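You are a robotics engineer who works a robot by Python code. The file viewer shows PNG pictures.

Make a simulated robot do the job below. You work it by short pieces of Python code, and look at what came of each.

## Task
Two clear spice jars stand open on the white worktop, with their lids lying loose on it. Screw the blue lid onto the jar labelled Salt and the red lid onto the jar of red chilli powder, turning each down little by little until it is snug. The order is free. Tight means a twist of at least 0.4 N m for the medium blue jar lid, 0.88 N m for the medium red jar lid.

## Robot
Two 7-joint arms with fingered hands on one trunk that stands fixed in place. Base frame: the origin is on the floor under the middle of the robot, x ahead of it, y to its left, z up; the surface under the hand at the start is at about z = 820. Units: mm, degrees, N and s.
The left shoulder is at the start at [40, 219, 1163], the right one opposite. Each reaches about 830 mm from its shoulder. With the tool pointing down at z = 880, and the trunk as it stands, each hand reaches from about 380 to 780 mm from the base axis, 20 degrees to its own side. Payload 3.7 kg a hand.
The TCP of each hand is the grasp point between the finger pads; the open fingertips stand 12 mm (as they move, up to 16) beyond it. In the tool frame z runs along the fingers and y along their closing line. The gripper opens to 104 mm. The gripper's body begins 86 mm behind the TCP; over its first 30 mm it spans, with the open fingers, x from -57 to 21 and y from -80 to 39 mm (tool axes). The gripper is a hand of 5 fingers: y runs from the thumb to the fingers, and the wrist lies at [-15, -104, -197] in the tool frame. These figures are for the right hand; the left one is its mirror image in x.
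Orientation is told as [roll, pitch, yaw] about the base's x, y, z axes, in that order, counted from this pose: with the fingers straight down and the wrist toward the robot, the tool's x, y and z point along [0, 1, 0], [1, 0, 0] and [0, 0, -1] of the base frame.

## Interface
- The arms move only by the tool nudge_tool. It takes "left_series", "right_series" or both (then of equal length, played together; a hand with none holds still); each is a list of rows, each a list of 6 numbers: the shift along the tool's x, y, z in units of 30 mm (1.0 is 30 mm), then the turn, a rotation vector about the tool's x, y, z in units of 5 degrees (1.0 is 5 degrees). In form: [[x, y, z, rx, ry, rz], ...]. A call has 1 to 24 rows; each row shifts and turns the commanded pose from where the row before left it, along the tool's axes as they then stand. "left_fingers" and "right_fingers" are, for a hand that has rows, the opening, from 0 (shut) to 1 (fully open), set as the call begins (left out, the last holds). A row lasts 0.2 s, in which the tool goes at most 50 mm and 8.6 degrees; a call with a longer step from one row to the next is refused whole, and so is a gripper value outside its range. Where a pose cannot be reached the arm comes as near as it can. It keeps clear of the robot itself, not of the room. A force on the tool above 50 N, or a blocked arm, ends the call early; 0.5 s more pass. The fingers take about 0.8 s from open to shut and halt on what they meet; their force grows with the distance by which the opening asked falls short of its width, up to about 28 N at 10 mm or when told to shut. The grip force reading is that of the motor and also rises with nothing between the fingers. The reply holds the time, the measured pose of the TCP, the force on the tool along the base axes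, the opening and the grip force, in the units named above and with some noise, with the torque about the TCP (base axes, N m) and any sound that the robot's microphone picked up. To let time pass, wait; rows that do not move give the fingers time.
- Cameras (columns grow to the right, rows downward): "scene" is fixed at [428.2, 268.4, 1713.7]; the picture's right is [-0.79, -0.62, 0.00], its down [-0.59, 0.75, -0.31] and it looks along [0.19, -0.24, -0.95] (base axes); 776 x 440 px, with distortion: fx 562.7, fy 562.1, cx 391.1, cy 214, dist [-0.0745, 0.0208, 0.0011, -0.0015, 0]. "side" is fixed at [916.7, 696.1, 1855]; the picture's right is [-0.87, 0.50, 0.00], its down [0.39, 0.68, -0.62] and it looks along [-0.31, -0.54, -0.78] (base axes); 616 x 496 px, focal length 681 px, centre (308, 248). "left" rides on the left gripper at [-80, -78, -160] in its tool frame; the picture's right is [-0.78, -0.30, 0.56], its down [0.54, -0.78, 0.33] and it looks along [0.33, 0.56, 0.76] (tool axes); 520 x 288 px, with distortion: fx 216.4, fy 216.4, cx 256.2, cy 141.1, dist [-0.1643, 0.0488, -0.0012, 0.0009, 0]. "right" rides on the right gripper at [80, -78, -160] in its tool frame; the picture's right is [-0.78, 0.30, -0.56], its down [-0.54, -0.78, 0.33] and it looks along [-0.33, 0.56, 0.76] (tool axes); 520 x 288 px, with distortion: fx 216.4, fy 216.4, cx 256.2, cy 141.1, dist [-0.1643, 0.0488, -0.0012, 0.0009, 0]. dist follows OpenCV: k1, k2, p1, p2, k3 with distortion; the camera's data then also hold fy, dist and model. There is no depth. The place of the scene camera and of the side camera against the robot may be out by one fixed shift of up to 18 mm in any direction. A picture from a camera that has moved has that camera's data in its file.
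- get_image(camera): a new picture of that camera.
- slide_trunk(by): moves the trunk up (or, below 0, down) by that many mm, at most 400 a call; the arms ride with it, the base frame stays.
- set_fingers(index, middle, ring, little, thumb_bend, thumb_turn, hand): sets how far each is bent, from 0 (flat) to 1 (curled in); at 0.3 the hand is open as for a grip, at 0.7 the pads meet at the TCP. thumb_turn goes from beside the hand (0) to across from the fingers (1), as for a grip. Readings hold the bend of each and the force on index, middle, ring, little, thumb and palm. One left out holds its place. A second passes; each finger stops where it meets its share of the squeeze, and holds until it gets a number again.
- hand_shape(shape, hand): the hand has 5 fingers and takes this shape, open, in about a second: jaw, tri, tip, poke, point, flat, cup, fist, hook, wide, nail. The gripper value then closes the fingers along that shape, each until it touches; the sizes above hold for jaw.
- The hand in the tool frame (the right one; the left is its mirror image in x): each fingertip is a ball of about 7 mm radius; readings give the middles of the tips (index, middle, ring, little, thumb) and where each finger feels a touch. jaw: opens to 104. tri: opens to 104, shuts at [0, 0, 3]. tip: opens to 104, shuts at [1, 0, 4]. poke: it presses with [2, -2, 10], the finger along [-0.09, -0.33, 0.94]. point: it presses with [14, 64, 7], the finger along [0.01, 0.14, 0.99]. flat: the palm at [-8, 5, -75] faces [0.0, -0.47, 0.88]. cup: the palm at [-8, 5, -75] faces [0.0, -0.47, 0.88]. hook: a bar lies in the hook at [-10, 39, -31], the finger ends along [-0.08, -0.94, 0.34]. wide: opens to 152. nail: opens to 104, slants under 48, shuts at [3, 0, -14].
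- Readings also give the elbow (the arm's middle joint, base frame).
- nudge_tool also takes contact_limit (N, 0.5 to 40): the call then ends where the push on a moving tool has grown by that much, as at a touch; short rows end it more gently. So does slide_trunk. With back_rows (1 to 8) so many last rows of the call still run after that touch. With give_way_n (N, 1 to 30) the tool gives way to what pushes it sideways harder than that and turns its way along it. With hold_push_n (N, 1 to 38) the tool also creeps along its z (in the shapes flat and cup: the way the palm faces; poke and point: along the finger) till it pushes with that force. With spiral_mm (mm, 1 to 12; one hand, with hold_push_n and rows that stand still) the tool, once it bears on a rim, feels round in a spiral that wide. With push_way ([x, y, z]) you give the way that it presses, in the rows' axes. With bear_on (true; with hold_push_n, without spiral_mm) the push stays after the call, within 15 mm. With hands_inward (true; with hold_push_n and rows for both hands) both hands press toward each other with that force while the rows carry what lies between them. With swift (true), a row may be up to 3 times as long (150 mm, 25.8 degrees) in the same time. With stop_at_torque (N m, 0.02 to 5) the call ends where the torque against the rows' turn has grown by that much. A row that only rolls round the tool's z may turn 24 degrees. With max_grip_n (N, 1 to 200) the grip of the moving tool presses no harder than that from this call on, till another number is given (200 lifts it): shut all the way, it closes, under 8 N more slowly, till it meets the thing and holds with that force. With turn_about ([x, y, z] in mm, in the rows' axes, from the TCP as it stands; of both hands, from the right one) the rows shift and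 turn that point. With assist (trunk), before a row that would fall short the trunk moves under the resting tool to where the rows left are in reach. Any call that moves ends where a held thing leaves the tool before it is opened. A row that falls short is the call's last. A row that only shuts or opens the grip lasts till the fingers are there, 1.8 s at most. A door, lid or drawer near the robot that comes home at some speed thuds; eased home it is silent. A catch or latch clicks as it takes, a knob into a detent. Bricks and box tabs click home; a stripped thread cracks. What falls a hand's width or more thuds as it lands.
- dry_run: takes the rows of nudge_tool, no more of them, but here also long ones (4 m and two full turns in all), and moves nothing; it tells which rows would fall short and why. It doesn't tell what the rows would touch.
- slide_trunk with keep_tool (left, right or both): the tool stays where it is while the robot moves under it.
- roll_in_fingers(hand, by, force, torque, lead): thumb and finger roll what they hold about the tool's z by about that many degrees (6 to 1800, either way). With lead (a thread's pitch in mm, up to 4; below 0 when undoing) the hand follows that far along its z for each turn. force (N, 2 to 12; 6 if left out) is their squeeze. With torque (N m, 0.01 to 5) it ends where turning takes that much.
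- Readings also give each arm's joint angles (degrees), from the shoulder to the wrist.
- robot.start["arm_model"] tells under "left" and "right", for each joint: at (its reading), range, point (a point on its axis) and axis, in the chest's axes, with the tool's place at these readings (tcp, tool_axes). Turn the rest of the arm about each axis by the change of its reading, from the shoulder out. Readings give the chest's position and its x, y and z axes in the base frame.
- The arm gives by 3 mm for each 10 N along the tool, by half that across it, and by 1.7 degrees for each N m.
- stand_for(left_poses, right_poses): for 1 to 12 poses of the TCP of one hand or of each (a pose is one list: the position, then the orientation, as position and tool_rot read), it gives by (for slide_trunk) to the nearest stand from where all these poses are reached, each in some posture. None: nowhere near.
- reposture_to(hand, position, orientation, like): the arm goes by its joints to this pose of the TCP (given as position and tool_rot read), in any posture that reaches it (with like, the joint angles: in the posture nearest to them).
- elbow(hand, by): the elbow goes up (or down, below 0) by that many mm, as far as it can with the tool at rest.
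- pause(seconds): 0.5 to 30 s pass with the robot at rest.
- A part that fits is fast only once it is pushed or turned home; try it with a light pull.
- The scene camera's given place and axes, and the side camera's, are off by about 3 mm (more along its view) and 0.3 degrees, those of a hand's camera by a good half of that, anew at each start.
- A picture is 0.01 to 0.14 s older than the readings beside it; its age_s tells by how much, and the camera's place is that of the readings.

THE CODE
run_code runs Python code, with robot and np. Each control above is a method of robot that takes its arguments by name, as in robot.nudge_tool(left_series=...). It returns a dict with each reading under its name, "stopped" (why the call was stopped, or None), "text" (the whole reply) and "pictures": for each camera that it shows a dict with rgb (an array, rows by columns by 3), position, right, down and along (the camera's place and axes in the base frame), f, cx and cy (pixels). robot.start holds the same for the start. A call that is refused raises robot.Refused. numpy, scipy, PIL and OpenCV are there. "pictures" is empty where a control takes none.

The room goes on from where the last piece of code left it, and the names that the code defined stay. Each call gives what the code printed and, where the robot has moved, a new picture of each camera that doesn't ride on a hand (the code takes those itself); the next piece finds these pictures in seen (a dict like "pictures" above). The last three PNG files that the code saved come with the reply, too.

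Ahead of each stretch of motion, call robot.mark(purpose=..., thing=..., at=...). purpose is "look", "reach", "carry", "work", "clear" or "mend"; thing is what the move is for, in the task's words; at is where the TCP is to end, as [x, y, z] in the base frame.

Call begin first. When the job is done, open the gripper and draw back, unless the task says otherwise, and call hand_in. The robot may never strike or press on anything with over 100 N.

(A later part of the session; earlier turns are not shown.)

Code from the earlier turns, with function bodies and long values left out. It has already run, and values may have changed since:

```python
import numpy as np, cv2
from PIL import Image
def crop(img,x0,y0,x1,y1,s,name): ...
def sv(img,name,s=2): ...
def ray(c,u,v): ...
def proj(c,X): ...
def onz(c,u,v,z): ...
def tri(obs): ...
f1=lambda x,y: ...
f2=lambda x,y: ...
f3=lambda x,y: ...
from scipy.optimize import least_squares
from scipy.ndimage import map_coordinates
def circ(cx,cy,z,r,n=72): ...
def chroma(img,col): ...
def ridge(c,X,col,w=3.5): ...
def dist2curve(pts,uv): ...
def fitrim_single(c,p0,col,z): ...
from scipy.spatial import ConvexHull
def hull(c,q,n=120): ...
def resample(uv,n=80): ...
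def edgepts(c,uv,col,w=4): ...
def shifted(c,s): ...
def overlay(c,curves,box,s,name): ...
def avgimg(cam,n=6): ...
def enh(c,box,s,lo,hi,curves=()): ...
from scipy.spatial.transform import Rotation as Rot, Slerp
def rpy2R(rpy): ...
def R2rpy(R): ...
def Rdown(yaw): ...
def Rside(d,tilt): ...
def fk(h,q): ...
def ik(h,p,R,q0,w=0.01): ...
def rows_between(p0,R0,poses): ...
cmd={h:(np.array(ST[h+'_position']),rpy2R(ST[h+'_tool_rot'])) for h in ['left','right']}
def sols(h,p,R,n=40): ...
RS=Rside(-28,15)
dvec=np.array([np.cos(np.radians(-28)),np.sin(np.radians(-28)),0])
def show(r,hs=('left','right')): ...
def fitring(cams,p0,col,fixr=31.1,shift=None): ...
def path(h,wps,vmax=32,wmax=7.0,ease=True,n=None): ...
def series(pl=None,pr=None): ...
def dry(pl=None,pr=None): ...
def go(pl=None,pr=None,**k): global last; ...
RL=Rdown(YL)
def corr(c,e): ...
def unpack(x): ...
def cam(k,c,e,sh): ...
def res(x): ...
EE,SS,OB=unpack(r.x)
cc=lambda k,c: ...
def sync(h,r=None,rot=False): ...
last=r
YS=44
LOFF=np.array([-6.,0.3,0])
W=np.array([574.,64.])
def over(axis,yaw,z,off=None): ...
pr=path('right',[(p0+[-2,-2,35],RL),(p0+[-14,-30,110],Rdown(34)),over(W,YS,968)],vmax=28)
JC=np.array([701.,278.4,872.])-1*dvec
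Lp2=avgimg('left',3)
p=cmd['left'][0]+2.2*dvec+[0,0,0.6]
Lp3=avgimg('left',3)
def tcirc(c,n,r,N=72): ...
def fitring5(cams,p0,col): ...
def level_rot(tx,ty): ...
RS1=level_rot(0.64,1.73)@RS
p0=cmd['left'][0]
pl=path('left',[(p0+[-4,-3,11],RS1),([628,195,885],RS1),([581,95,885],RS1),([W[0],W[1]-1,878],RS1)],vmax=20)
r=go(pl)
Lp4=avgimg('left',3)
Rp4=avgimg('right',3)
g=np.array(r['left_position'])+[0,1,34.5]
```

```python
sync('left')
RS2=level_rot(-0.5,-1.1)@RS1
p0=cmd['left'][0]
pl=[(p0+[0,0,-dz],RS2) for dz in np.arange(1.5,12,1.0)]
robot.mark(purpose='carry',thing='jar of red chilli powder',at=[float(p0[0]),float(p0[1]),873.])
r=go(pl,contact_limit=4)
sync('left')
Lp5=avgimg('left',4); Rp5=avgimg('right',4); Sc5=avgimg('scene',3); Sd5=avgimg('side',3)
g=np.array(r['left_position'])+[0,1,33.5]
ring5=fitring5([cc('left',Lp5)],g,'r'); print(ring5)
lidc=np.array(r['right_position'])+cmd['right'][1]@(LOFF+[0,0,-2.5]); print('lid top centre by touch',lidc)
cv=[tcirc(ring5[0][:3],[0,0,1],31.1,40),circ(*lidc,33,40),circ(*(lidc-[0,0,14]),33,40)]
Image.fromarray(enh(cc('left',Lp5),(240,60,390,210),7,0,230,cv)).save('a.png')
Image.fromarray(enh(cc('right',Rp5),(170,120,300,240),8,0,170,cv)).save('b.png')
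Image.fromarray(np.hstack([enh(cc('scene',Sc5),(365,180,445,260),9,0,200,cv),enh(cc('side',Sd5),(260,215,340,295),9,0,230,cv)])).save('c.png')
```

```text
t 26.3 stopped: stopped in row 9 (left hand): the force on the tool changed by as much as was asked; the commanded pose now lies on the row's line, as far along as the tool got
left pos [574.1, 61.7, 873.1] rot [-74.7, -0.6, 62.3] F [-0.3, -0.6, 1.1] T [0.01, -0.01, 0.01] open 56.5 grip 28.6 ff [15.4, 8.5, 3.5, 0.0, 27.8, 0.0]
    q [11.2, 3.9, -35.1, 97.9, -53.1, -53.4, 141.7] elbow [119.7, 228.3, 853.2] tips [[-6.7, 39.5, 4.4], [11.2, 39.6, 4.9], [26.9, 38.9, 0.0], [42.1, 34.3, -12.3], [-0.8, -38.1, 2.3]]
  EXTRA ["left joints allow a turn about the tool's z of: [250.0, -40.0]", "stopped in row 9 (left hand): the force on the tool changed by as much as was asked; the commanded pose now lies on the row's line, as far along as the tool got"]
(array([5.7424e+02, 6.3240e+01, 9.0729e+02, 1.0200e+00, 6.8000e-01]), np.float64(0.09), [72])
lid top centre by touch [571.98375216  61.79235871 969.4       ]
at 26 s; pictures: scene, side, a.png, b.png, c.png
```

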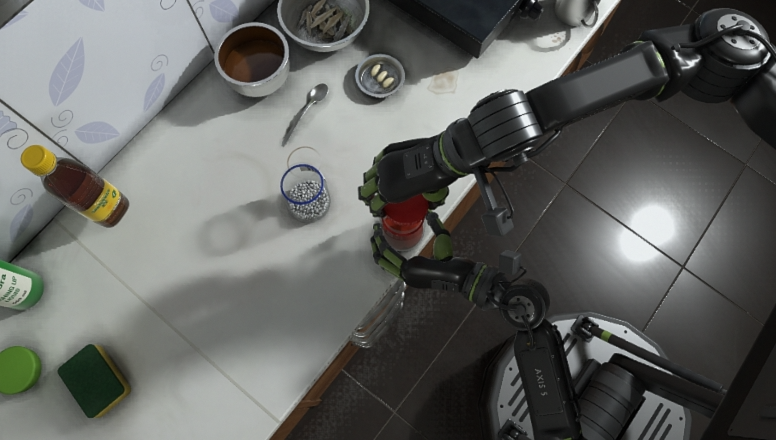

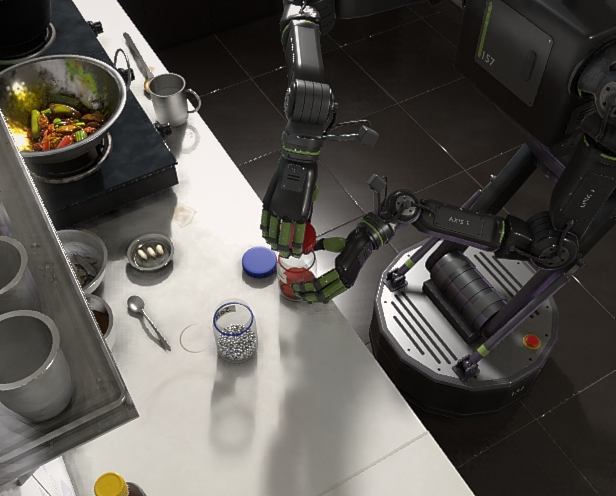

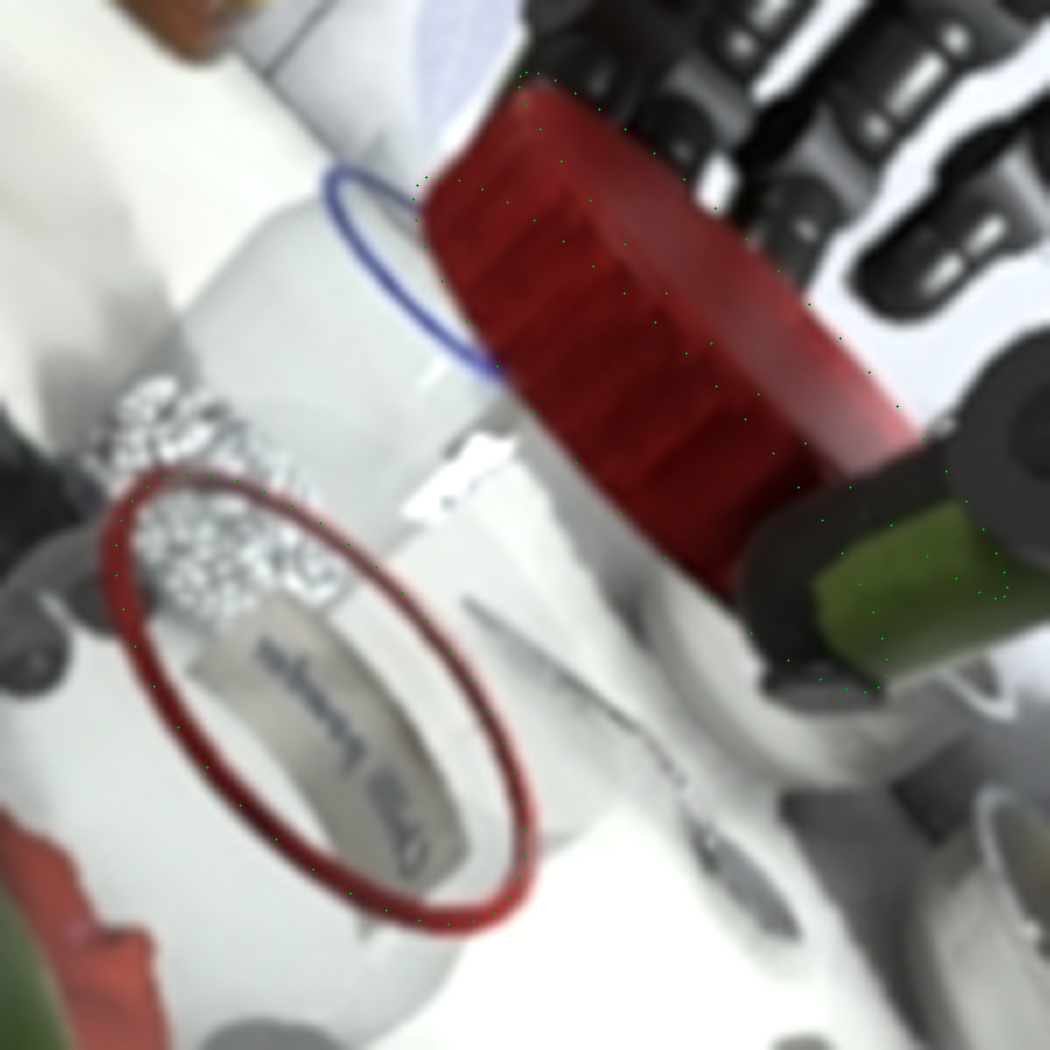

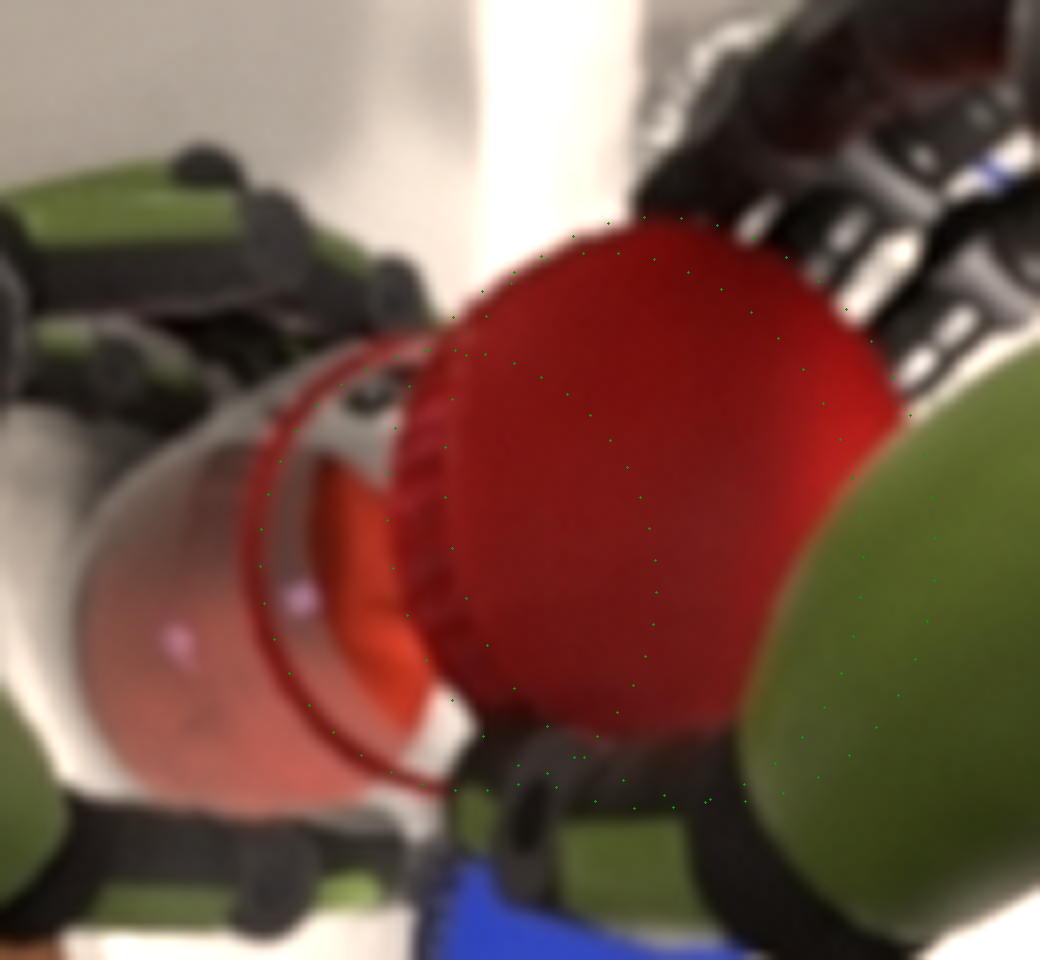

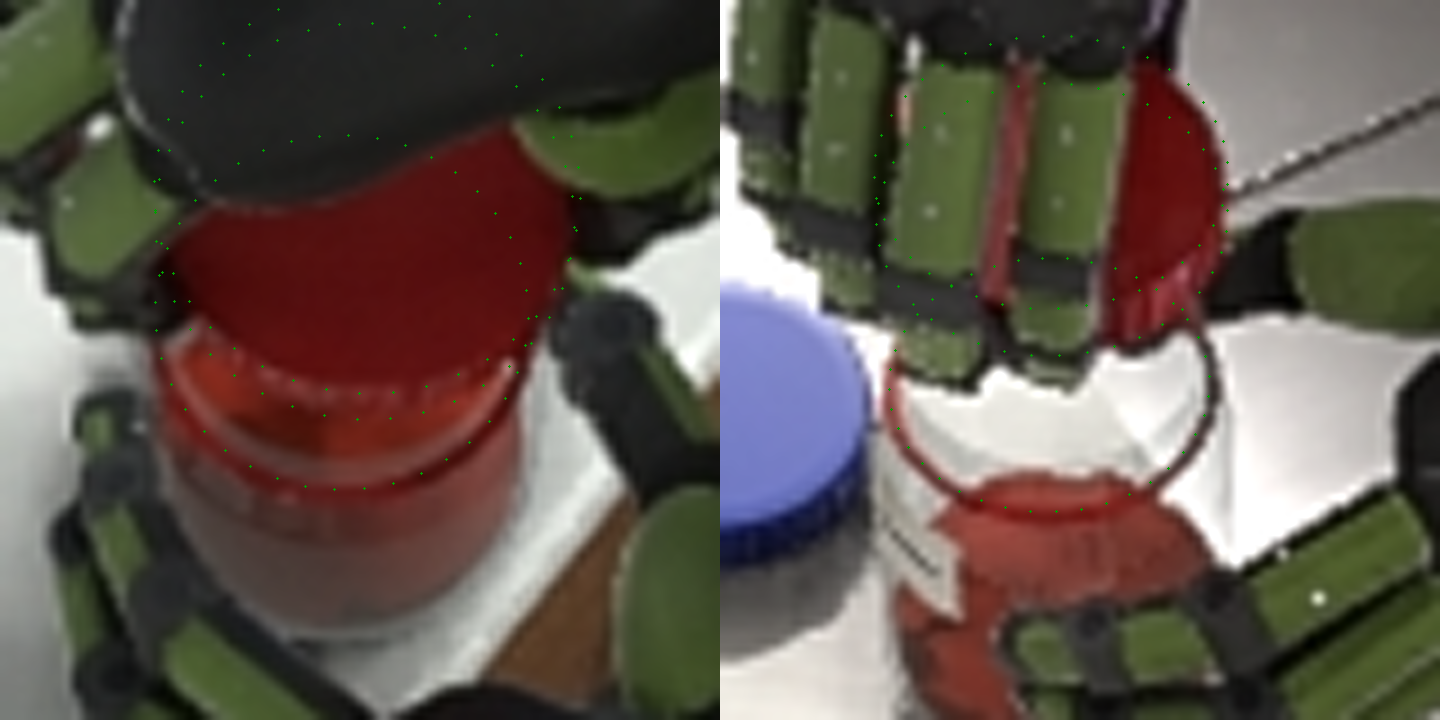

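```python
def lidhull(c,q,rr=33.,h=14.,N=120):
    n=np.array([np.radians(q[3]),np.radians(q[4]),1.]); n/=np.linalg.norm(n); top=np.array(q[:3])
    X=np.vstack([tcirc(top,n,rr-1.3,N),tcirc(top-1.5*n,n,rr,N),tcirc(top-h*n,n,rr,N)])
    uv=proj(c,X); return uv[ConvexHull(uv).vertices]
def sat(img,col):
    im=img.astype(float)
    return (im[...,0]-np.maximum(im[...,1],im[...,2]))/(im.sum(2)+15) if col=='r' else (im[...,2]-np.maximum(im[...,0],im[...,1]))/(im.sum(2)+15)
def lidedges(c,uv,col,w=3.5):
    im=c['rgbf']; S=sat(im,col)
    uv=resample(uv,100); ctr=uv.mean(0)
    tg=np.roll(uv,-1,0)-np.roll(uv,1,0); nr=np.stack([tg[:,1],-tg[:,0]],1); nr/=np.linalg.norm(nr,axis=1)[:,None]
    nr*=np.sign(((uv-ctr)*nr).sum(1))[:,None]; s=np.linspace(-w,w,36); out=[]
    for p,n in zip(uv,nr):
        q=p+s[:,None]*n; co=[q[:,1],q[:,0]]
        sv_=map_coordinates(S,co,order=1)
        if sv_[0]<0.17 or abs(sv_[-1])>0.09: continue
        v=np.stack([map_coordinates(im[...,k],co,order=1) for k in range(3)],1); v=(v/255)**1.6
        a,b=v[:3].mean(0),v[-3:].mean(0); t=(v-a)@(b-a)/((b-a)@(b-a))
        if t.max()>1.25 or t.min()<-0.25: continue
        i=np.argmax(t>0.5)
        if i<1: continue
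        out.append(p+n*(s[i-1]+(0.5-t[i-1])/(t[i]-t[i-1])*(s[1]-s[0])))
    return np.array(out).reshape(-1,2)
def fitboth(cams,ring0,lid0,col,usering=True):
    ks=list(cams); x=np.r_[ring0[:5],lid0[:3],0,0,33,14,np.zeros(2*len(ks))]
    rf=lambda x,N=72:tcirc(x[:3],[np.radians(x[3]),np.radians(x[4]),1],31.1,N)
    for it in range(3):
        EL={k:lidedges(cams[k],lidhull(cams[k],x[5:10],x[10],x[11])+x[12+2*i:14+2*i],col) for i,k in enumerate(ks)}
        ER={}
        for i,k in enumerate(ks):
            e=ridge(cams[k],rf(x),col,3.0).reshape(-1,2); H=lidhull(cams[k],x[5:10],x[10]+3,x[11]+2).astype(np.float32)
            ER[k]=np.array([p for p in e if cv2.pointPolygonTest(H,(float(p[0]),float(p[1])),False)<0]).reshape(-1,2)
        def f(x):
            o=[]
            for i,k in enumerate(ks):
                d=x[12+2*i:14+2*i]
                if len(EL[k]): o.append(dist2curve(EL[k]-d,lidhull(cams[k],x[5:10],x[10],x[11]))/0.35/2)
                if len(ER[k]) and usering: o.append(dist2curve(ER[k]-d,proj(cams[k],rf(x,150)))/0.25/2)
                o.append(d/0.7)
            o.append([(x[10]-33)/0.3,(x[11]-14)/1.,x[3]/3,x[4]/3,x[8]/5,x[9]/5]); o.append((x[:3]-ring0[:3])/10); return np.concatenate(o)
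        r=least_squares(f,x,loss='soft_l1'); x=r.x
    s=np.sqrt(np.diag(np.linalg.inv(r.jac.T@r.jac)))
    print('ring',x[:5].round(1),'lid',x[5:10].round(1),'r,h',x[10:12].round(1),'px',x[12:].round(1),'sd',s[:10].round(1),{k:(len(EL[k]),len(ER[k])) for k in ks})
    return x
cams={'left':cc('left',Lp5),'right':cc('right',Rp5),'scene':cc('scene',Sc5),'side':cc('side',Sd5)}
x=fitboth(cams,ring5[0],lidc,'r'); x2=fitboth({k:cams[k] for k in ('left','right')},ring5[0],lidc,'r')
print(last['right_position'],last['right_tool_rot'])
```

```text
ring [5.739e+02 6.350e+01 9.073e+02 1.100e+00 6.000e-01] lid [5.733e+02 6.180e+01 9.694e+02 1.000e-01 1.100e+00] r,h [33.3 14.7] px [ 0.4  0.2 -0.8 -0.2 -0.1  0.4  0.1  0.5] sd [0.4 0.4 0.5 0.2 0.2 0.5 0.4 0.5 0.6 0.4] {'left': (60, 72), 'right': (38, 31), 'scene': (23, 24), 'side': (30, 37)}
ring [5.738e+02 6.350e+01 9.075e+02 1.200e+00 6.000e-01] lid [ 5.732e+02  6.190e+01  9.690e+02 -8.000e-01  9.000e-01] r,h [33.1 14. ] px [ 0.3  0.2 -0.8 -0.2] sd [0.5 0.5 0.6 0.3 0.2 0.5 0.5 0.5 0.6 0.4] {'left': (62, 72), 'right': (39, 31)}
[567.6, 65.9, 966.9] [0.1, 0.2, 43.9]
at 26 s; pictures: none, as the robot has not moved
```

```python
sync('right')
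LOFF=np.array([-6.8,1.1,0]); AX=np.array([574.1,63.6])
t=over(AX,YS,937.5); print(t[0])
pr=path('right',[t],vmax=10)
robot.mark(purpose='carry',thing='red lid',at=[float(x) for x in t[0]])
r=go(pr=pr)
def grab(n=3): return {k:cc(k,avgimg(k,n)) for k in ('left','right','scene','side')}
cams=grab()
def lidguess(r): return np.array(r['right_position'])+rpy2R(r['right_tool_rot'])@(LOFF+[0,0,-2.5])
x=fitboth(cams,x[:5],lidguess(r),'r'); print(lidguess(r))
Image.fromarray(enh(cams['left'],(240,80,380,220),7,0,230)).save('a.png')
```

```text
[568.5850493   67.72738643 937.5       ]
t 28.1 stopped: None
right pos [567.3, 67.8, 936.1] rot [0.1, 0.2, 43.9] F [0.1, -0.4, 0.3] T [0.04, 0.01, -0.01] open 54.9 grip 16.0 ff [9.1, 4.8, 3.1, 0.1, 16.1, 0.0]
    q [84.1, 12.5, -85.9, 76.5, -110.4, 57.0, -156.2] elbow [352.8, -268.7, 1131.0] tips [[5.4, 33.2, 3.8], [-11.1, 36.9, 4.5], [-26.7, 32.3, -0.3], [-42.9, 31.9, -11.6], [0.2, -37.0, 2.7]]
  EXTRA ["right joints allow a turn about the tool's z of: [100.0, -10.0]"]
ring [5.722e+02 6.400e+01 9.063e+02 1.000e+00 3.000e-01] lid [5.722e+02 6.470e+01 9.393e+02 0.000e+00 4.000e-01] r,h [32.7 14.3] px [ 2.  -0.2 -1.8  0.7 -0.2  1.8  0.4 -0.1] sd [0.8 0.8 0.9 0.8 0.4 0.7 0.8 1.  0.8 0.5] {'left': (61, 37), 'right': (33, 18), 'scene': (28, 0), 'side': (21, 15)}
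[572.8170103   63.6658756  938.58427308]
at 28 s; pictures: scene, side, a.png
```

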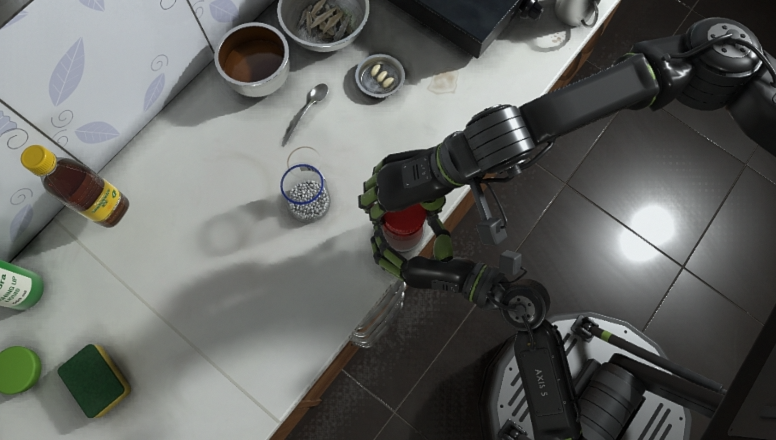

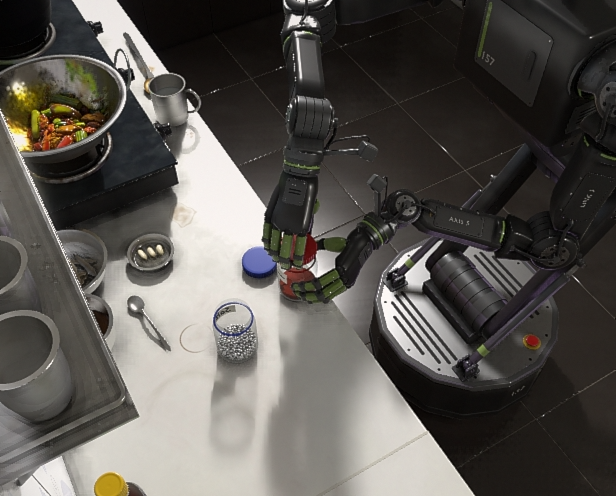

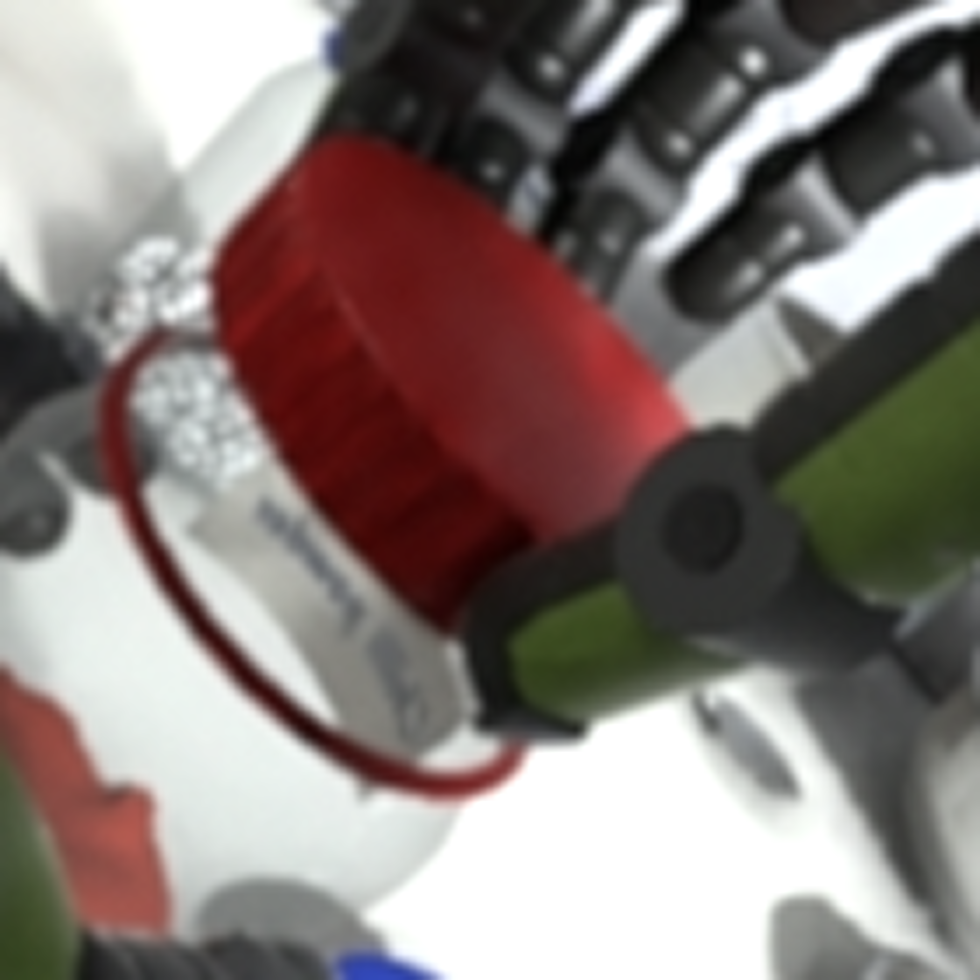

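```python
sync('right'); RR=cmd['right'][1]
p0=cmd['right'][0]+[0.6,-0.3,0]
pr=[(p0-[0,0,dz],RR) for dz in np.arange(1.2,20,1.2)]
robot.mark(purpose='carry',thing='red lid',at=[float(p0[0]),float(p0[1]),926.])
r=go(pr=pr,contact_limit=4); show(r,['left'])
cams=grab()
x=fitboth(cams,x[:5],lidguess(r),'r'); print(lidguess(r))
Image.fromarray(enh(cams['left'],(240,80,380,220),7,0,230)).save('a.png')
```

```text
t 31.4 stopped: stopped in row 14 (right hand): the force on the tool changed by as much as was asked; the commanded pose now lies on the row's line, as far along as the tool got
right pos [569.2, 68.9, 925.0] rot [0.1, 0.1, 43.9] F [-0.6, -1.3, 1.5] T [0.03, -0.06, 0.04] open 54.2 grip 16.3 ff [8.7, 4.3, 3.0, 0.0, 15.8, 0.0]
    q [83.0, 12.4, -86.5, 75.9, -111.2, 55.8, -156.2] elbow [352.4, -266.6, 1124.1] tips [[6.7, 32.7, 4.4], [-10.6, 37.2, 2.2], [-26.7, 32.3, -0.3], [-42.9, 31.9, -11.6], [1.2, -37.5, 3.0]]
  EXTRA ["right joints allow a turn about the tool's z of: [100.0, -10.0]", "stopped in row 14 (right hand): the force on the tool changed by as much as was asked; the commanded pose now lies on the row's line, as far along as the tool got"]
t 31.4 stopped: stopped in row 14 (right hand): the force on the tool changed by as much as was asked; the commanded pose now lies on the row's line, as far along as the tool got
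left pos [573.6, 62.0, 873.4] rot [-74.8, -0.5, 62.0] F [0.3, 0.7, 2.8] T [0.01, 0.02, -0.03] open 56.5 grip 27.5 ff [15.3, 9.2, 4.2, 0.2, 27.8, 0.0]
    q [11.1, 3.9, -35.0, 98.1, -52.9, -53.4, 141.7] elbow [117.2, 227.3, 854.7] tips [[-6.7, 39.5, 4.4], [11.2, 39.6, 4.9], [28.4, 39.1, 0.3], [42.1, 34.3, -12.3], [-0.2, -38.9, 3.3]]
ring [ 5.704e+02  6.350e+01  9.071e+02 -1.000e-01  9.000e-01] lid [5.717e+02 6.710e+01 9.283e+02 4.000e-01 1.400e+00] r,h [30.4 16.9] px [ 2.2  0.3  0.2 -0.8  0.7  2.   0.5  0.2] sd [1.  1.9 1.7 2.7 2.7 0.9 0.6 1.  1.1 0.6] {'left': (57, 12), 'right': (47, 4), 'scene': (30, 0), 'side': (31, 0)}
[574.71388487  64.76286792 927.48620431]
at 31 s; pictures: scene, side, a.png
```

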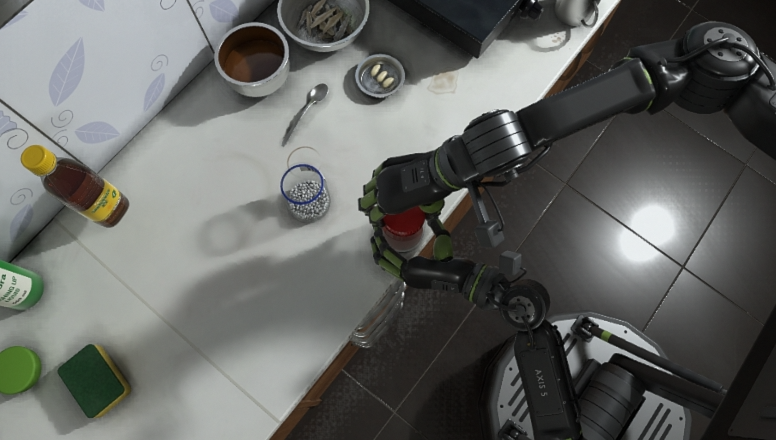

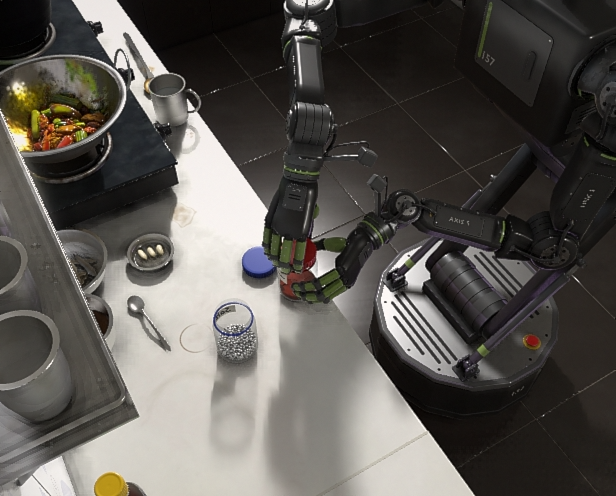

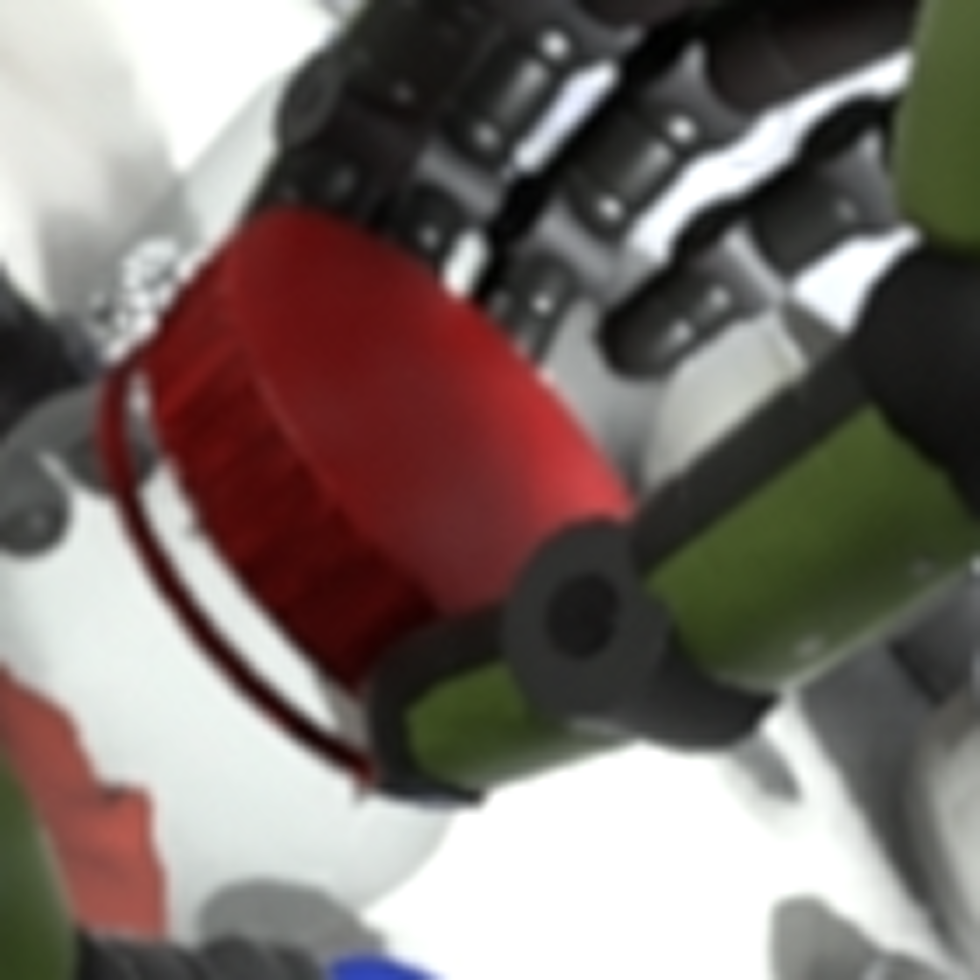

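```python
LOFF=np.array([-6.5,0.8,0])
def turn_rows(total,step):
    n=int(np.ceil(abs(total)/step)); return [[0,0,0,0,0,float(total/n/5)]]*n
def extra(r):
    e=[l for l in r['text'].split('\n') if not l.startswith(('left_','right_','time','trunk travel','chest'))]
    if e: print('  EXTRA',e)
def brief(r):
    print('t',r['time'],'stopped:',r['stopped'])
    for h in ('right','left'): print('  ',h,r[h+'_position'],r[h+'_tool_rot'],'F',r[h+'_force'],'T',r[h+'_wrist_torque'],'open',r[h+'_opening'],'grip',r[h+'_finger_force'],r[h+'_finger forces'])
    print('   q',r['right_joint angles'],'touch',r.get('right_touch')); extra(r)
sync('right')
pr=[over(AX,y,925) for y in np.arange(YS-8,-66,-8)]
dry(pr=pr)
t=over(AX,-54,924)
robot.mark(purpose='work',thing='red lid',at=[float(v) for v in t[0]])
r=robot.nudge_tool(right_series=turn_rows(98,8.3),turn_about=[float(v) for v in LOFF],hold_push_n=4,stop_at_torque=0.5); last=r; brief(r)
L=avgimg('left',3); Image.fromarray(enh(L,(240,80,380,220),7,0,230)).save('a.png')
```

```text
every row is in reach
right fingertips at the last pose, as now bent (base frame): [[600.0, 40.0, 921.0], [587.0, 28.0, 922.0], [571.0, 25.0, 925.0], [557.0, 17.0, 937.0], [561.0, 98.0, 922.0]]
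t 34.2 stopped: None
   right [577.4, 68.1, 924.5] [-0.1, -0.4, -54.1] F [-1.1, -2.4, 4.6] T [0.01, 0.02, 0.12] open 54.5 grip 15.6 [9.8, 5.5, 3.2, 0.0, 15.4, 0.1]
   left [573.1, 63.6, 872.6] [-74.7, -0.4, 62.1] F [0.4, 2.4, 0.2] T [-0.14, 0.03, -0.08] open 56.5 grip 27.9 [15.9, 8.9, 3.9, 0.1, 27.5, 0.0]
   q [84.9, -19.8, -89.6, 38.1, -129.7, 101.2, -70.7] touch [[4.5, 30.2, 4.0], [-10.0, 30.7, 4.0], [-23.9, 28.3, -0.8], None, [0.8, -31.8, 3.0]]
  EXTRA ["right joints allow a turn about the tool's z of: [0.0, -100.0]"]
at 34 s; pictures: scene, side, a.png
```

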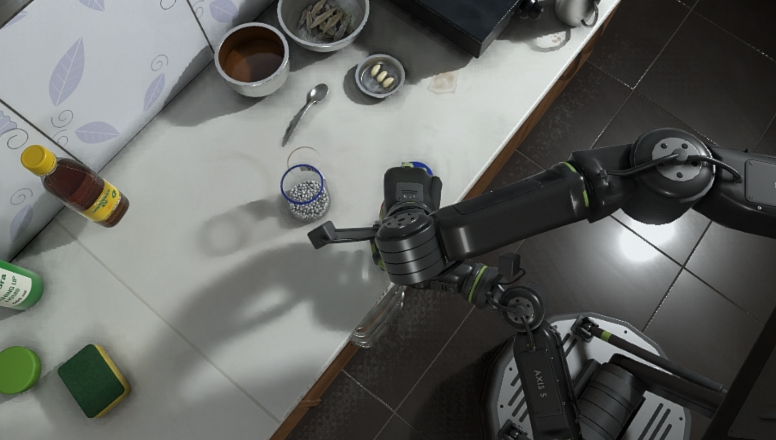

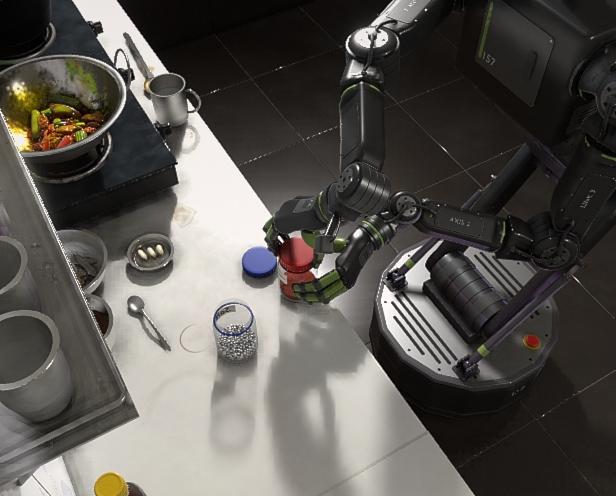

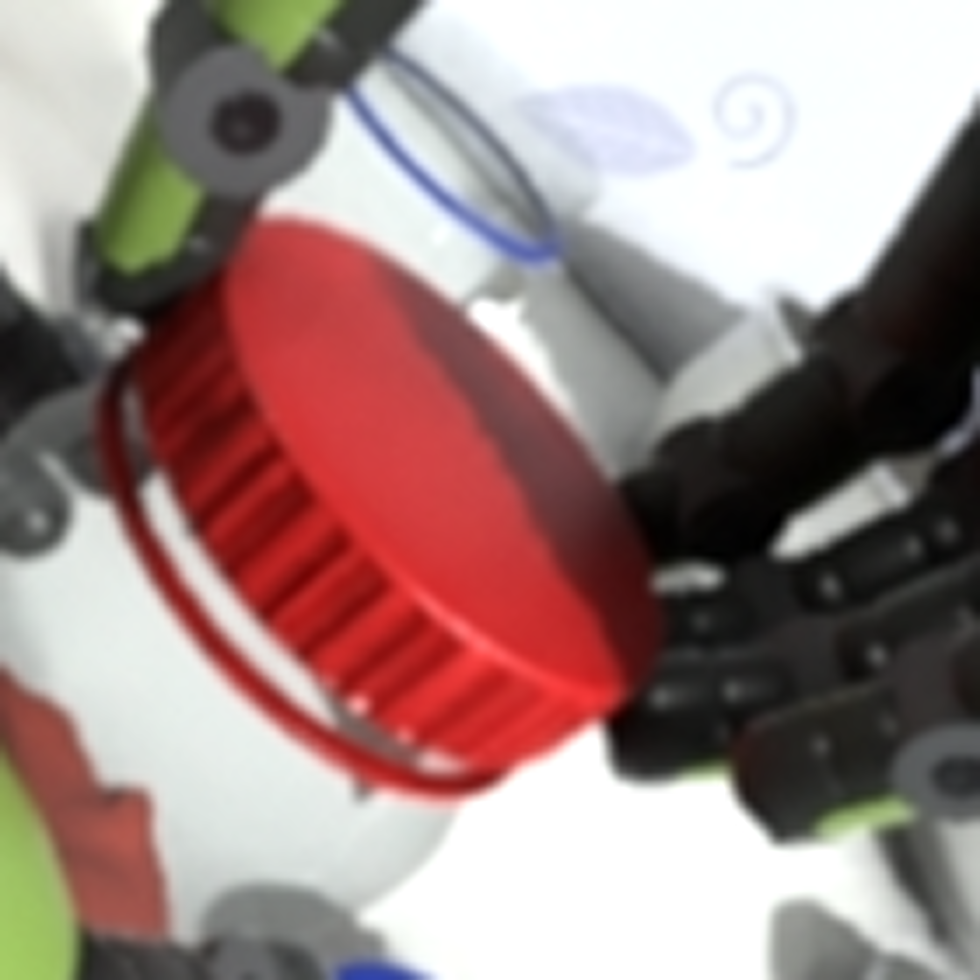

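```python
def swing_back(total,lift=0.0):
    w=np.array([8,14,18,18,18,14,8.]); w*=total/w.sum()
    rows=[[0,0,0,0,0,0]]+[[0,0,0,0,0,float(-a/5)] for a in w]
    rows[1][2]=-lift/30
    return robot.nudge_tool(right_series=rows,right_fingers=0.76,turn_about=[float(v) for v in LOFF],swift=True)
t=over(AX,YS,924)
robot.mark(purpose='work',thing='red lid',at=[float(v) for v in t[0]])
r=swing_back(98,0.6); last=r; brief(r)
L=avgimg('left',3); Image.fromarray(enh(L,(240,80,380,220),7,0,230)).save('a.png')
print('axis by hand',lidguess(r))
r=robot.nudge_tool(right_series=[[0,0,0,0,0,0]],right_fingers=0.0,max_grip_n=200); last=r; brief(r)
```

```text
t 38.3 stopped: None
   right [568.9, 69.2, 922.7] [0.1, 0.0, 43.9] F [0.4, -0.5, -0.2] T [-0.01, -0.02, 0.02] open 81.0 grip 0.1 [0.1, 0.0, 0.1, 0.0, 0.0, 0.0]
   left [572.8, 62.9, 872.0] [-74.7, -0.6, 62.1] F [-1.2, 0.4, 0.1] T [0.02, 0.0, -0.02] open 56.5 grip 27.9 [15.2, 8.6, 3.8, 0.2, 27.9, 0.0]
   q [84.5, 12.3, -89.0, 75.8, -109.8, 54.0, -155.4] touch None
  EXTRA ["right joints allow a turn about the tool's z of: [100.0, -10.0]"]
axis by hand [573.98657144  65.06800237 925.18865156]
t 39.6 stopped: None
   right [569.0, 69.7, 923.0] [0.1, -0.1, 43.9] F [0.4, 0.7, 0.6] T [0.01, 0.02, 0.0] open 61.4 grip 18.8 [1.0, 0.3, 0.2, 0.0, 0.3, 0.0]
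   left [572.6, 62.8, 872.1] [-74.7, -0.6, 62.1] F [-0.2, -0.7, 1.2] T [0.05, -0.05, 0.02] open 56.5 grip 27.8 [14.8, 8.4, 3.7, 0.1, 28.0, 0.1]
   q [84.5, 12.3, -88.9, 75.7, -109.8, 53.9, -155.5] touch [[3.6, 27.8, 3.8], None, None, None, [-0.1, -34.2, 3.0]]
  EXTRA ["right joints allow a turn about the tool's z of: [100.0, -10.0]"]
at 40 s; pictures: scene, side, a.png
```

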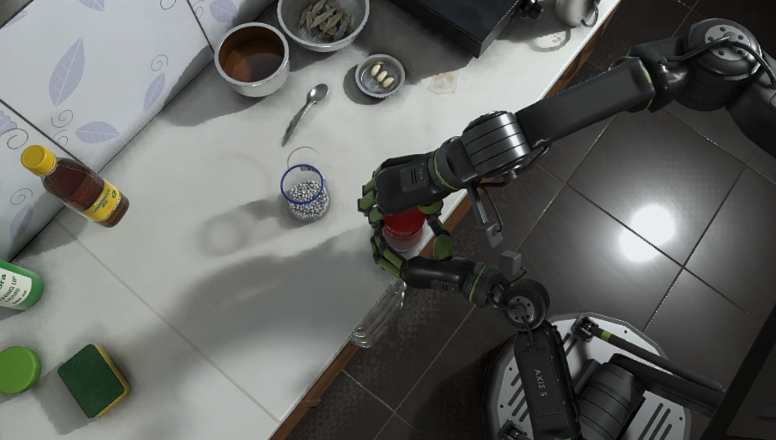

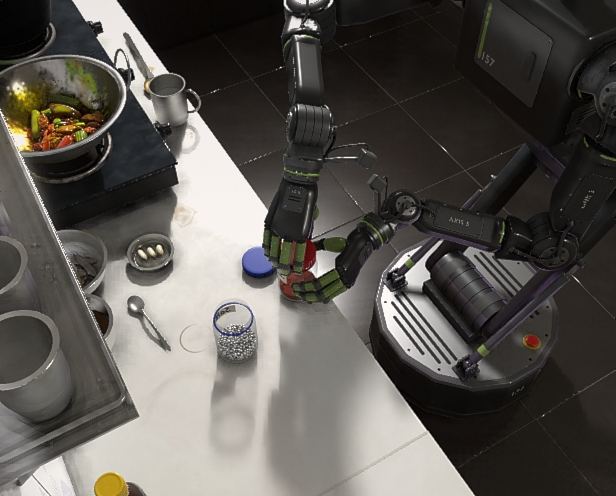

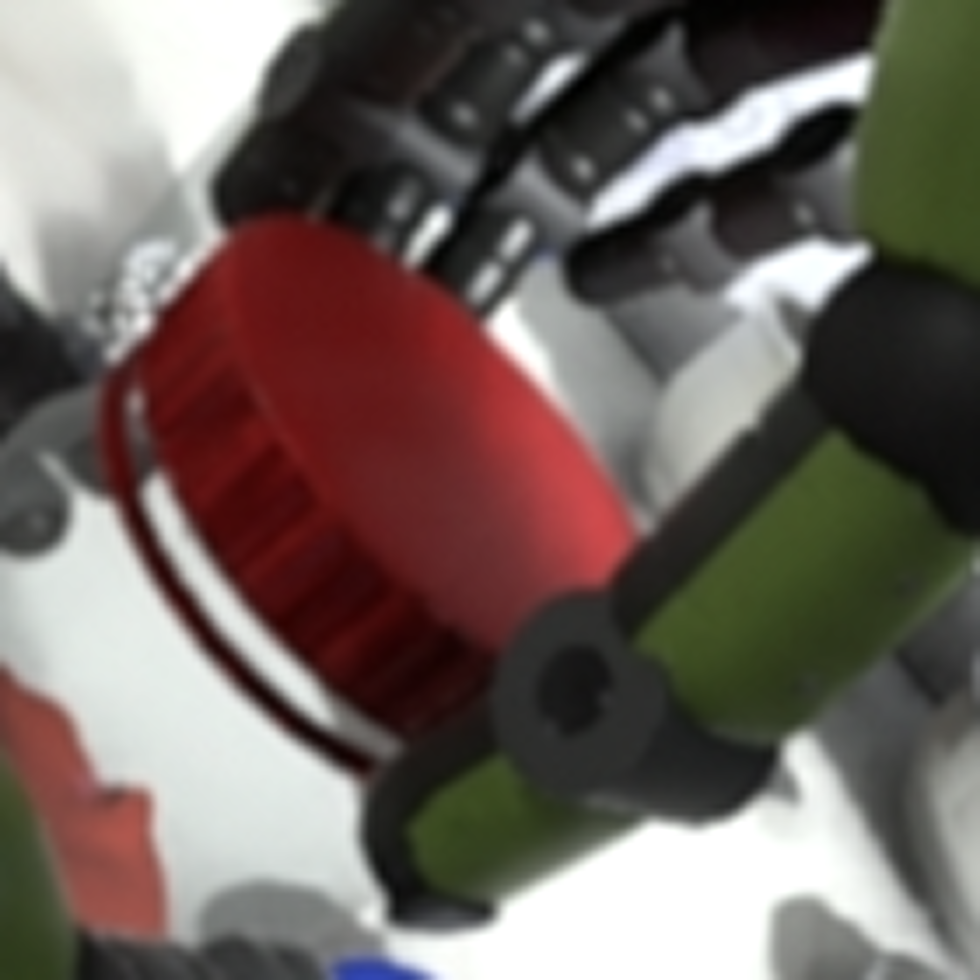

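```python
def touch_axis(r):
    pts=np.array([p[:2] for p in r['right_touch'] if p is not None]); 
    s=least_squares(lambda c:np.r_[np.linalg.norm(pts-c,axis=1)-31.7,0.25*(c[0]+6)],[-6,0]); return np.r_[s.x,0]
r=robot.pause(seconds=0.8); last=r; brief(r)
LT=touch_axis(r); print('axis in tool',LT.round(1))
ok=r['right_finger forces'][4]>12 and np.linalg.norm(LT-[-6,0,0])<4
if ok:
    LOFF=LT
    t=over(AX,-54,922); robot.mark(purpose='work',thing='red lid',at=[float(v) for v in t[0]])
    r=robot.nudge_tool(right_series=turn_rows(98,8.3),turn_about=[float(v) for v in LOFF],hold_push_n=4,stop_at_torque=0.5); last=r; brief(r)
    L=avgimg('left',3); Image.fromarray(enh(L,(240,80,380,220),7,0,230)).save('a.png')
```

```text
t 40.4 stopped: None
   right [568.7, 69.3, 922.7] [0.1, 0.0, 43.9] F [-0.5, 0.0, 0.2] T [0.0, 0.04, 0.04] open 50.2 grip 27.9 [14.5, 8.9, 4.0, 0.0, 27.9, 0.1]
   left [572.9, 63.1, 872.0] [-74.8, -0.6, 62.1] F [0.4, -1.0, 1.8] T [0.04, 0.02, -0.01] open 56.5 grip 28.1 [15.2, 8.7, 3.8, 0.1, 27.6, 0.0]
   q [84.5, 12.3, -89.0, 75.8, -109.7, 54.0, -155.5] touch [[5.2, 29.1, 3.8], [-11.0, 31.8, 4.3], [-24.9, 25.8, 0.4], None, [1.1, -32.9, 2.5]]
axis in tool [-6.4 -0.5  0. ]
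t 43.2 stopped: None
   right [578.6, 68.0, 920.9] [0.2, -0.2, -54.0] F [1.2, -0.5, 4.3] T [-0.08, 0.0, 0.1] open 49.7 grip 28.1 [15.3, 9.8, 4.5, 0.0, 27.6, 0.0]
   left [572.3, 63.3, 873.4] [-74.9, -0.6, 62.1] F [-1.4, 0.5, 0.6] T [0.09, -0.06, -0.06] open 56.2 grip 28.1 [14.8, 8.6, 3.7, 0.1, 27.8, 0.1]
   q [85.7, -19.3, -91.9, 38.9, -126.9, 100.3, -69.6] touch [[5.5, 28.5, 4.1], [-11.0, 31.9, 4.0], [-24.4, 27.3, 0.1], None, [0.0, -33.2, 3.1]]
  EXTRA ["right joints allow a turn about the tool's z of: [0.0, -100.0]"]
at 43 s; pictures: scene, side, a.png
```

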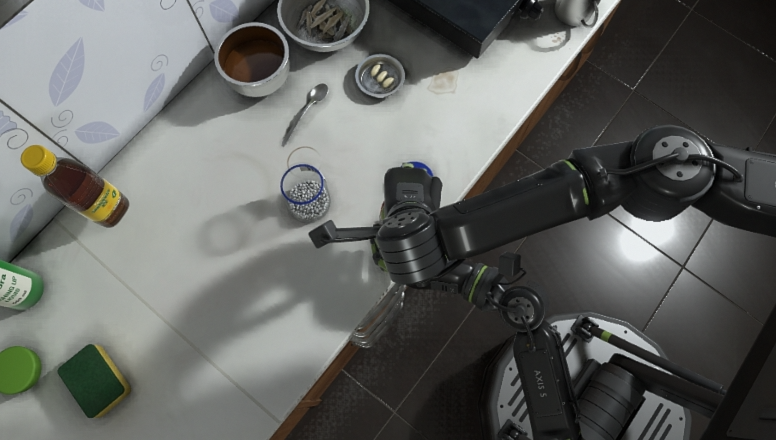

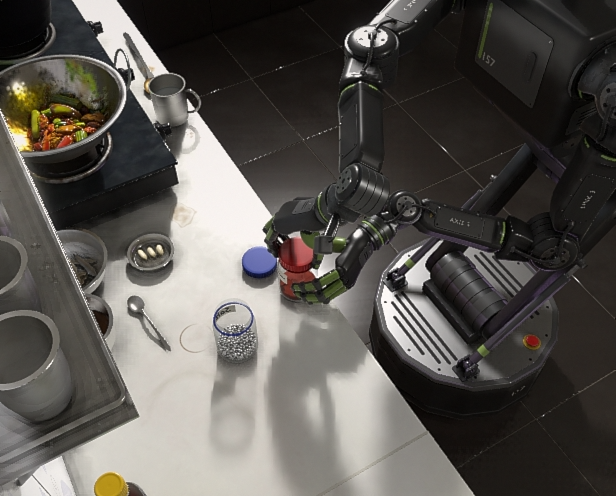

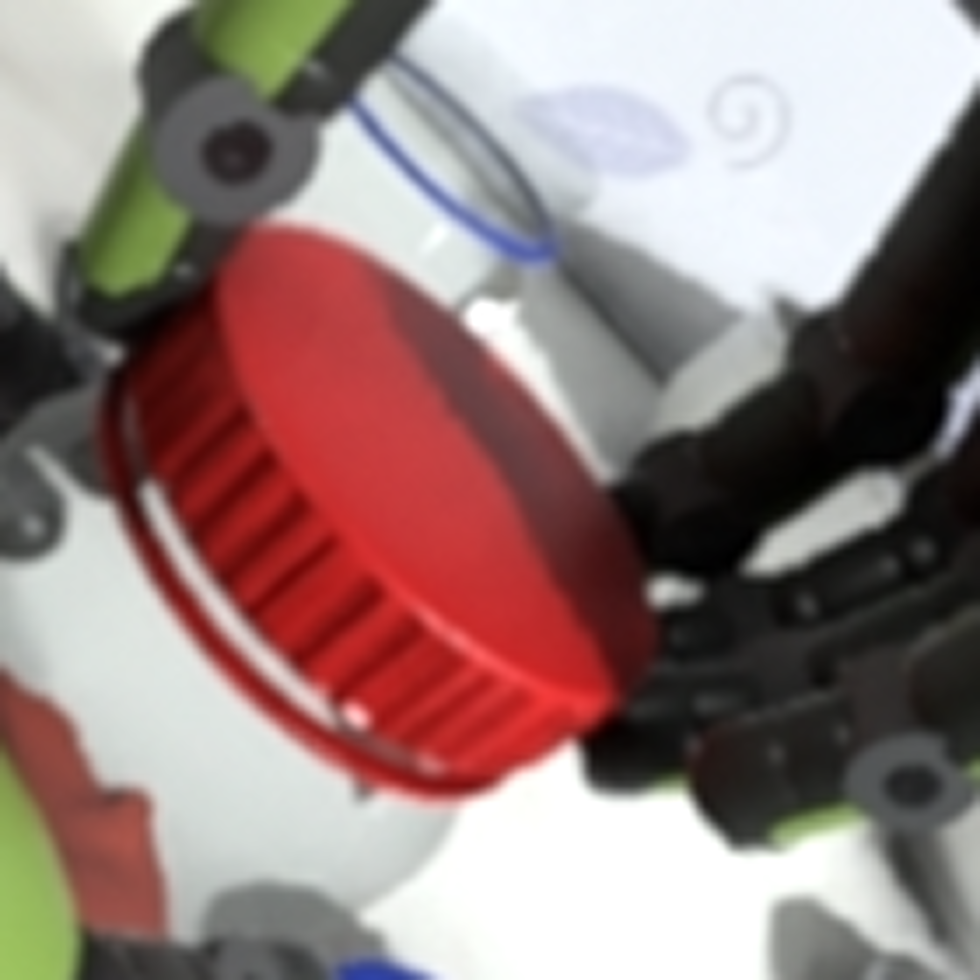

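```python
def yaw_now(): return last['right_tool_rot'][2]
def cycle(name,lift=1.0,step=6.6,stop=0.25,total=98,grip=200):
    global last,LOFF
    back=YS-yaw_now()
    t=over(AX,YS,last['right_position'][2]); robot.mark(purpose='work',thing=name,at=[float(v) for v in t[0]])
    r=swing_back(back,lift); last=r; brief(r)
    r=robot.nudge_tool(right_series=[[0,0,0,0,0,0]]*4,right_fingers=0.0,max_grip_n=grip); last=r; brief(r)
    if r['right_finger forces'][4]<0.45*min(grip,28):
        r=robot.pause(seconds=0.6); last=r; brief(r)
    LT=touch_axis(r); print('axis in tool',LT.round(1))
    if not(r['right_finger forces'][4]>0.4*min(grip,28) and np.linalg.norm(LT-[-6,0,0])<4): print('NOT TURNING'); return
    LOFF=LT
    t=over(AX,YS-total,last['right_position'][2]-1); robot.mark(purpose='work',thing=name,at=[float(v) for v in t[0]])
    r=robot.nudge_tool(right_series=turn_rows(total,step),turn_about=[float(v) for v in LOFF],hold_push_n=3,stop_at_torque=stop); last=r; brief(r)
    L=avgimg('left',3); Image.fromarray(enh(L,(240,80,380,220),7,0,230)).save('a.png')
cycle('red lid',lift=1.4)
```

```text
t 45.9 stopped: None
   right [567.8, 68.5, 920.9] [-0.2, 0.0, 44.0] F [-0.6, -0.9, -0.5] T [0.02, 0.0, 0.03] open 79.3 grip 0.2 [0.0, 0.0, 0.1, 0.1, 0.0, 0.1]
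   left [574.2, 63.1, 872.8] [-74.8, -0.7, 62.0] F [0.7, 1.3, 1.6] T [0.05, -0.03, -0.03] open 56.3 grip 28.0 [15.3, 8.5, 3.9, 0.2, 27.4, 0.0]
   q [85.6, 12.3, -91.2, 75.7, -108.8, 52.5, -154.9] touch None
  EXTRA ["right joints allow a turn about the tool's z of: [100.0, -10.0]"]
t 47.8 stopped: None
   right [567.5, 68.5, 920.9] [-0.2, 0.1, 43.8] F [-1.8, -0.4, 0.5] T [-0.02, 0.07, 0.04] open 51.8 grip 27.7 [13.2, 9.1, 4.5, 0.0, 26.2, 0.0]
   left [574.4, 62.9, 872.9] [-74.7, -0.6, 62.0] F [1.6, 0.9, 0.3] T [0.02, -0.02, -0.05] open 56.4 grip 28.5 [15.2, 8.6, 4.1, 0.1, 27.5, 0.0]
   q [85.6, 12.2, -91.2, 75.7, -108.8, 52.6, -154.8] touch [[3.3, 29.8, 3.9], [-11.4, 31.5, 4.0], [-25.8, 27.1, -0.5], None, [0.1, -33.3, 3.4]]
  EXTRA ["right joints allow a turn about the tool's z of: [100.0, -10.0]"]
axis in tool [-7.7 -0.5  0. ]
t 50.3 stopped: stopped in row 11 (right hand): the torque grew by the amount asked; the commanded pose is now the measured one
   right [576.6, 70.8, 920.9] [0.2, 0.0, -14.1] F [0.1, 0.4, 1.1] T [0.01, 0.0, 0.27] open 49.0 grip 28.0 [13.7, 8.4, 4.3, 0.0, 23.2, 0.0]
   left [574.1, 60.5, 873.2] [-74.8, -0.7, 61.1] F [0.0, 0.7, 0.8] T [-0.01, 0.02, -0.26] open 56.4 grip 28.3 [15.2, 8.4, 4.3, 0.3, 27.1, 0.0]
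   q [87.7, -1.9, -95.2, 69.2, -127.7, 82.5, -90.3] touch [[3.0, 29.2, 3.7], [-11.5, 30.5, 3.6], [-25.5, 28.1, 0.0], None, [-3.3, -34.1, 2.1]]
  EXTRA ["right joints allow a turn about the tool's z of: [40.0, -60.0]", 'stopped in row 11 (right hand): the torque grew by the amount asked; the commanded pose is now the measured one']
at 50 s; pictures: scene, side, a.png
```

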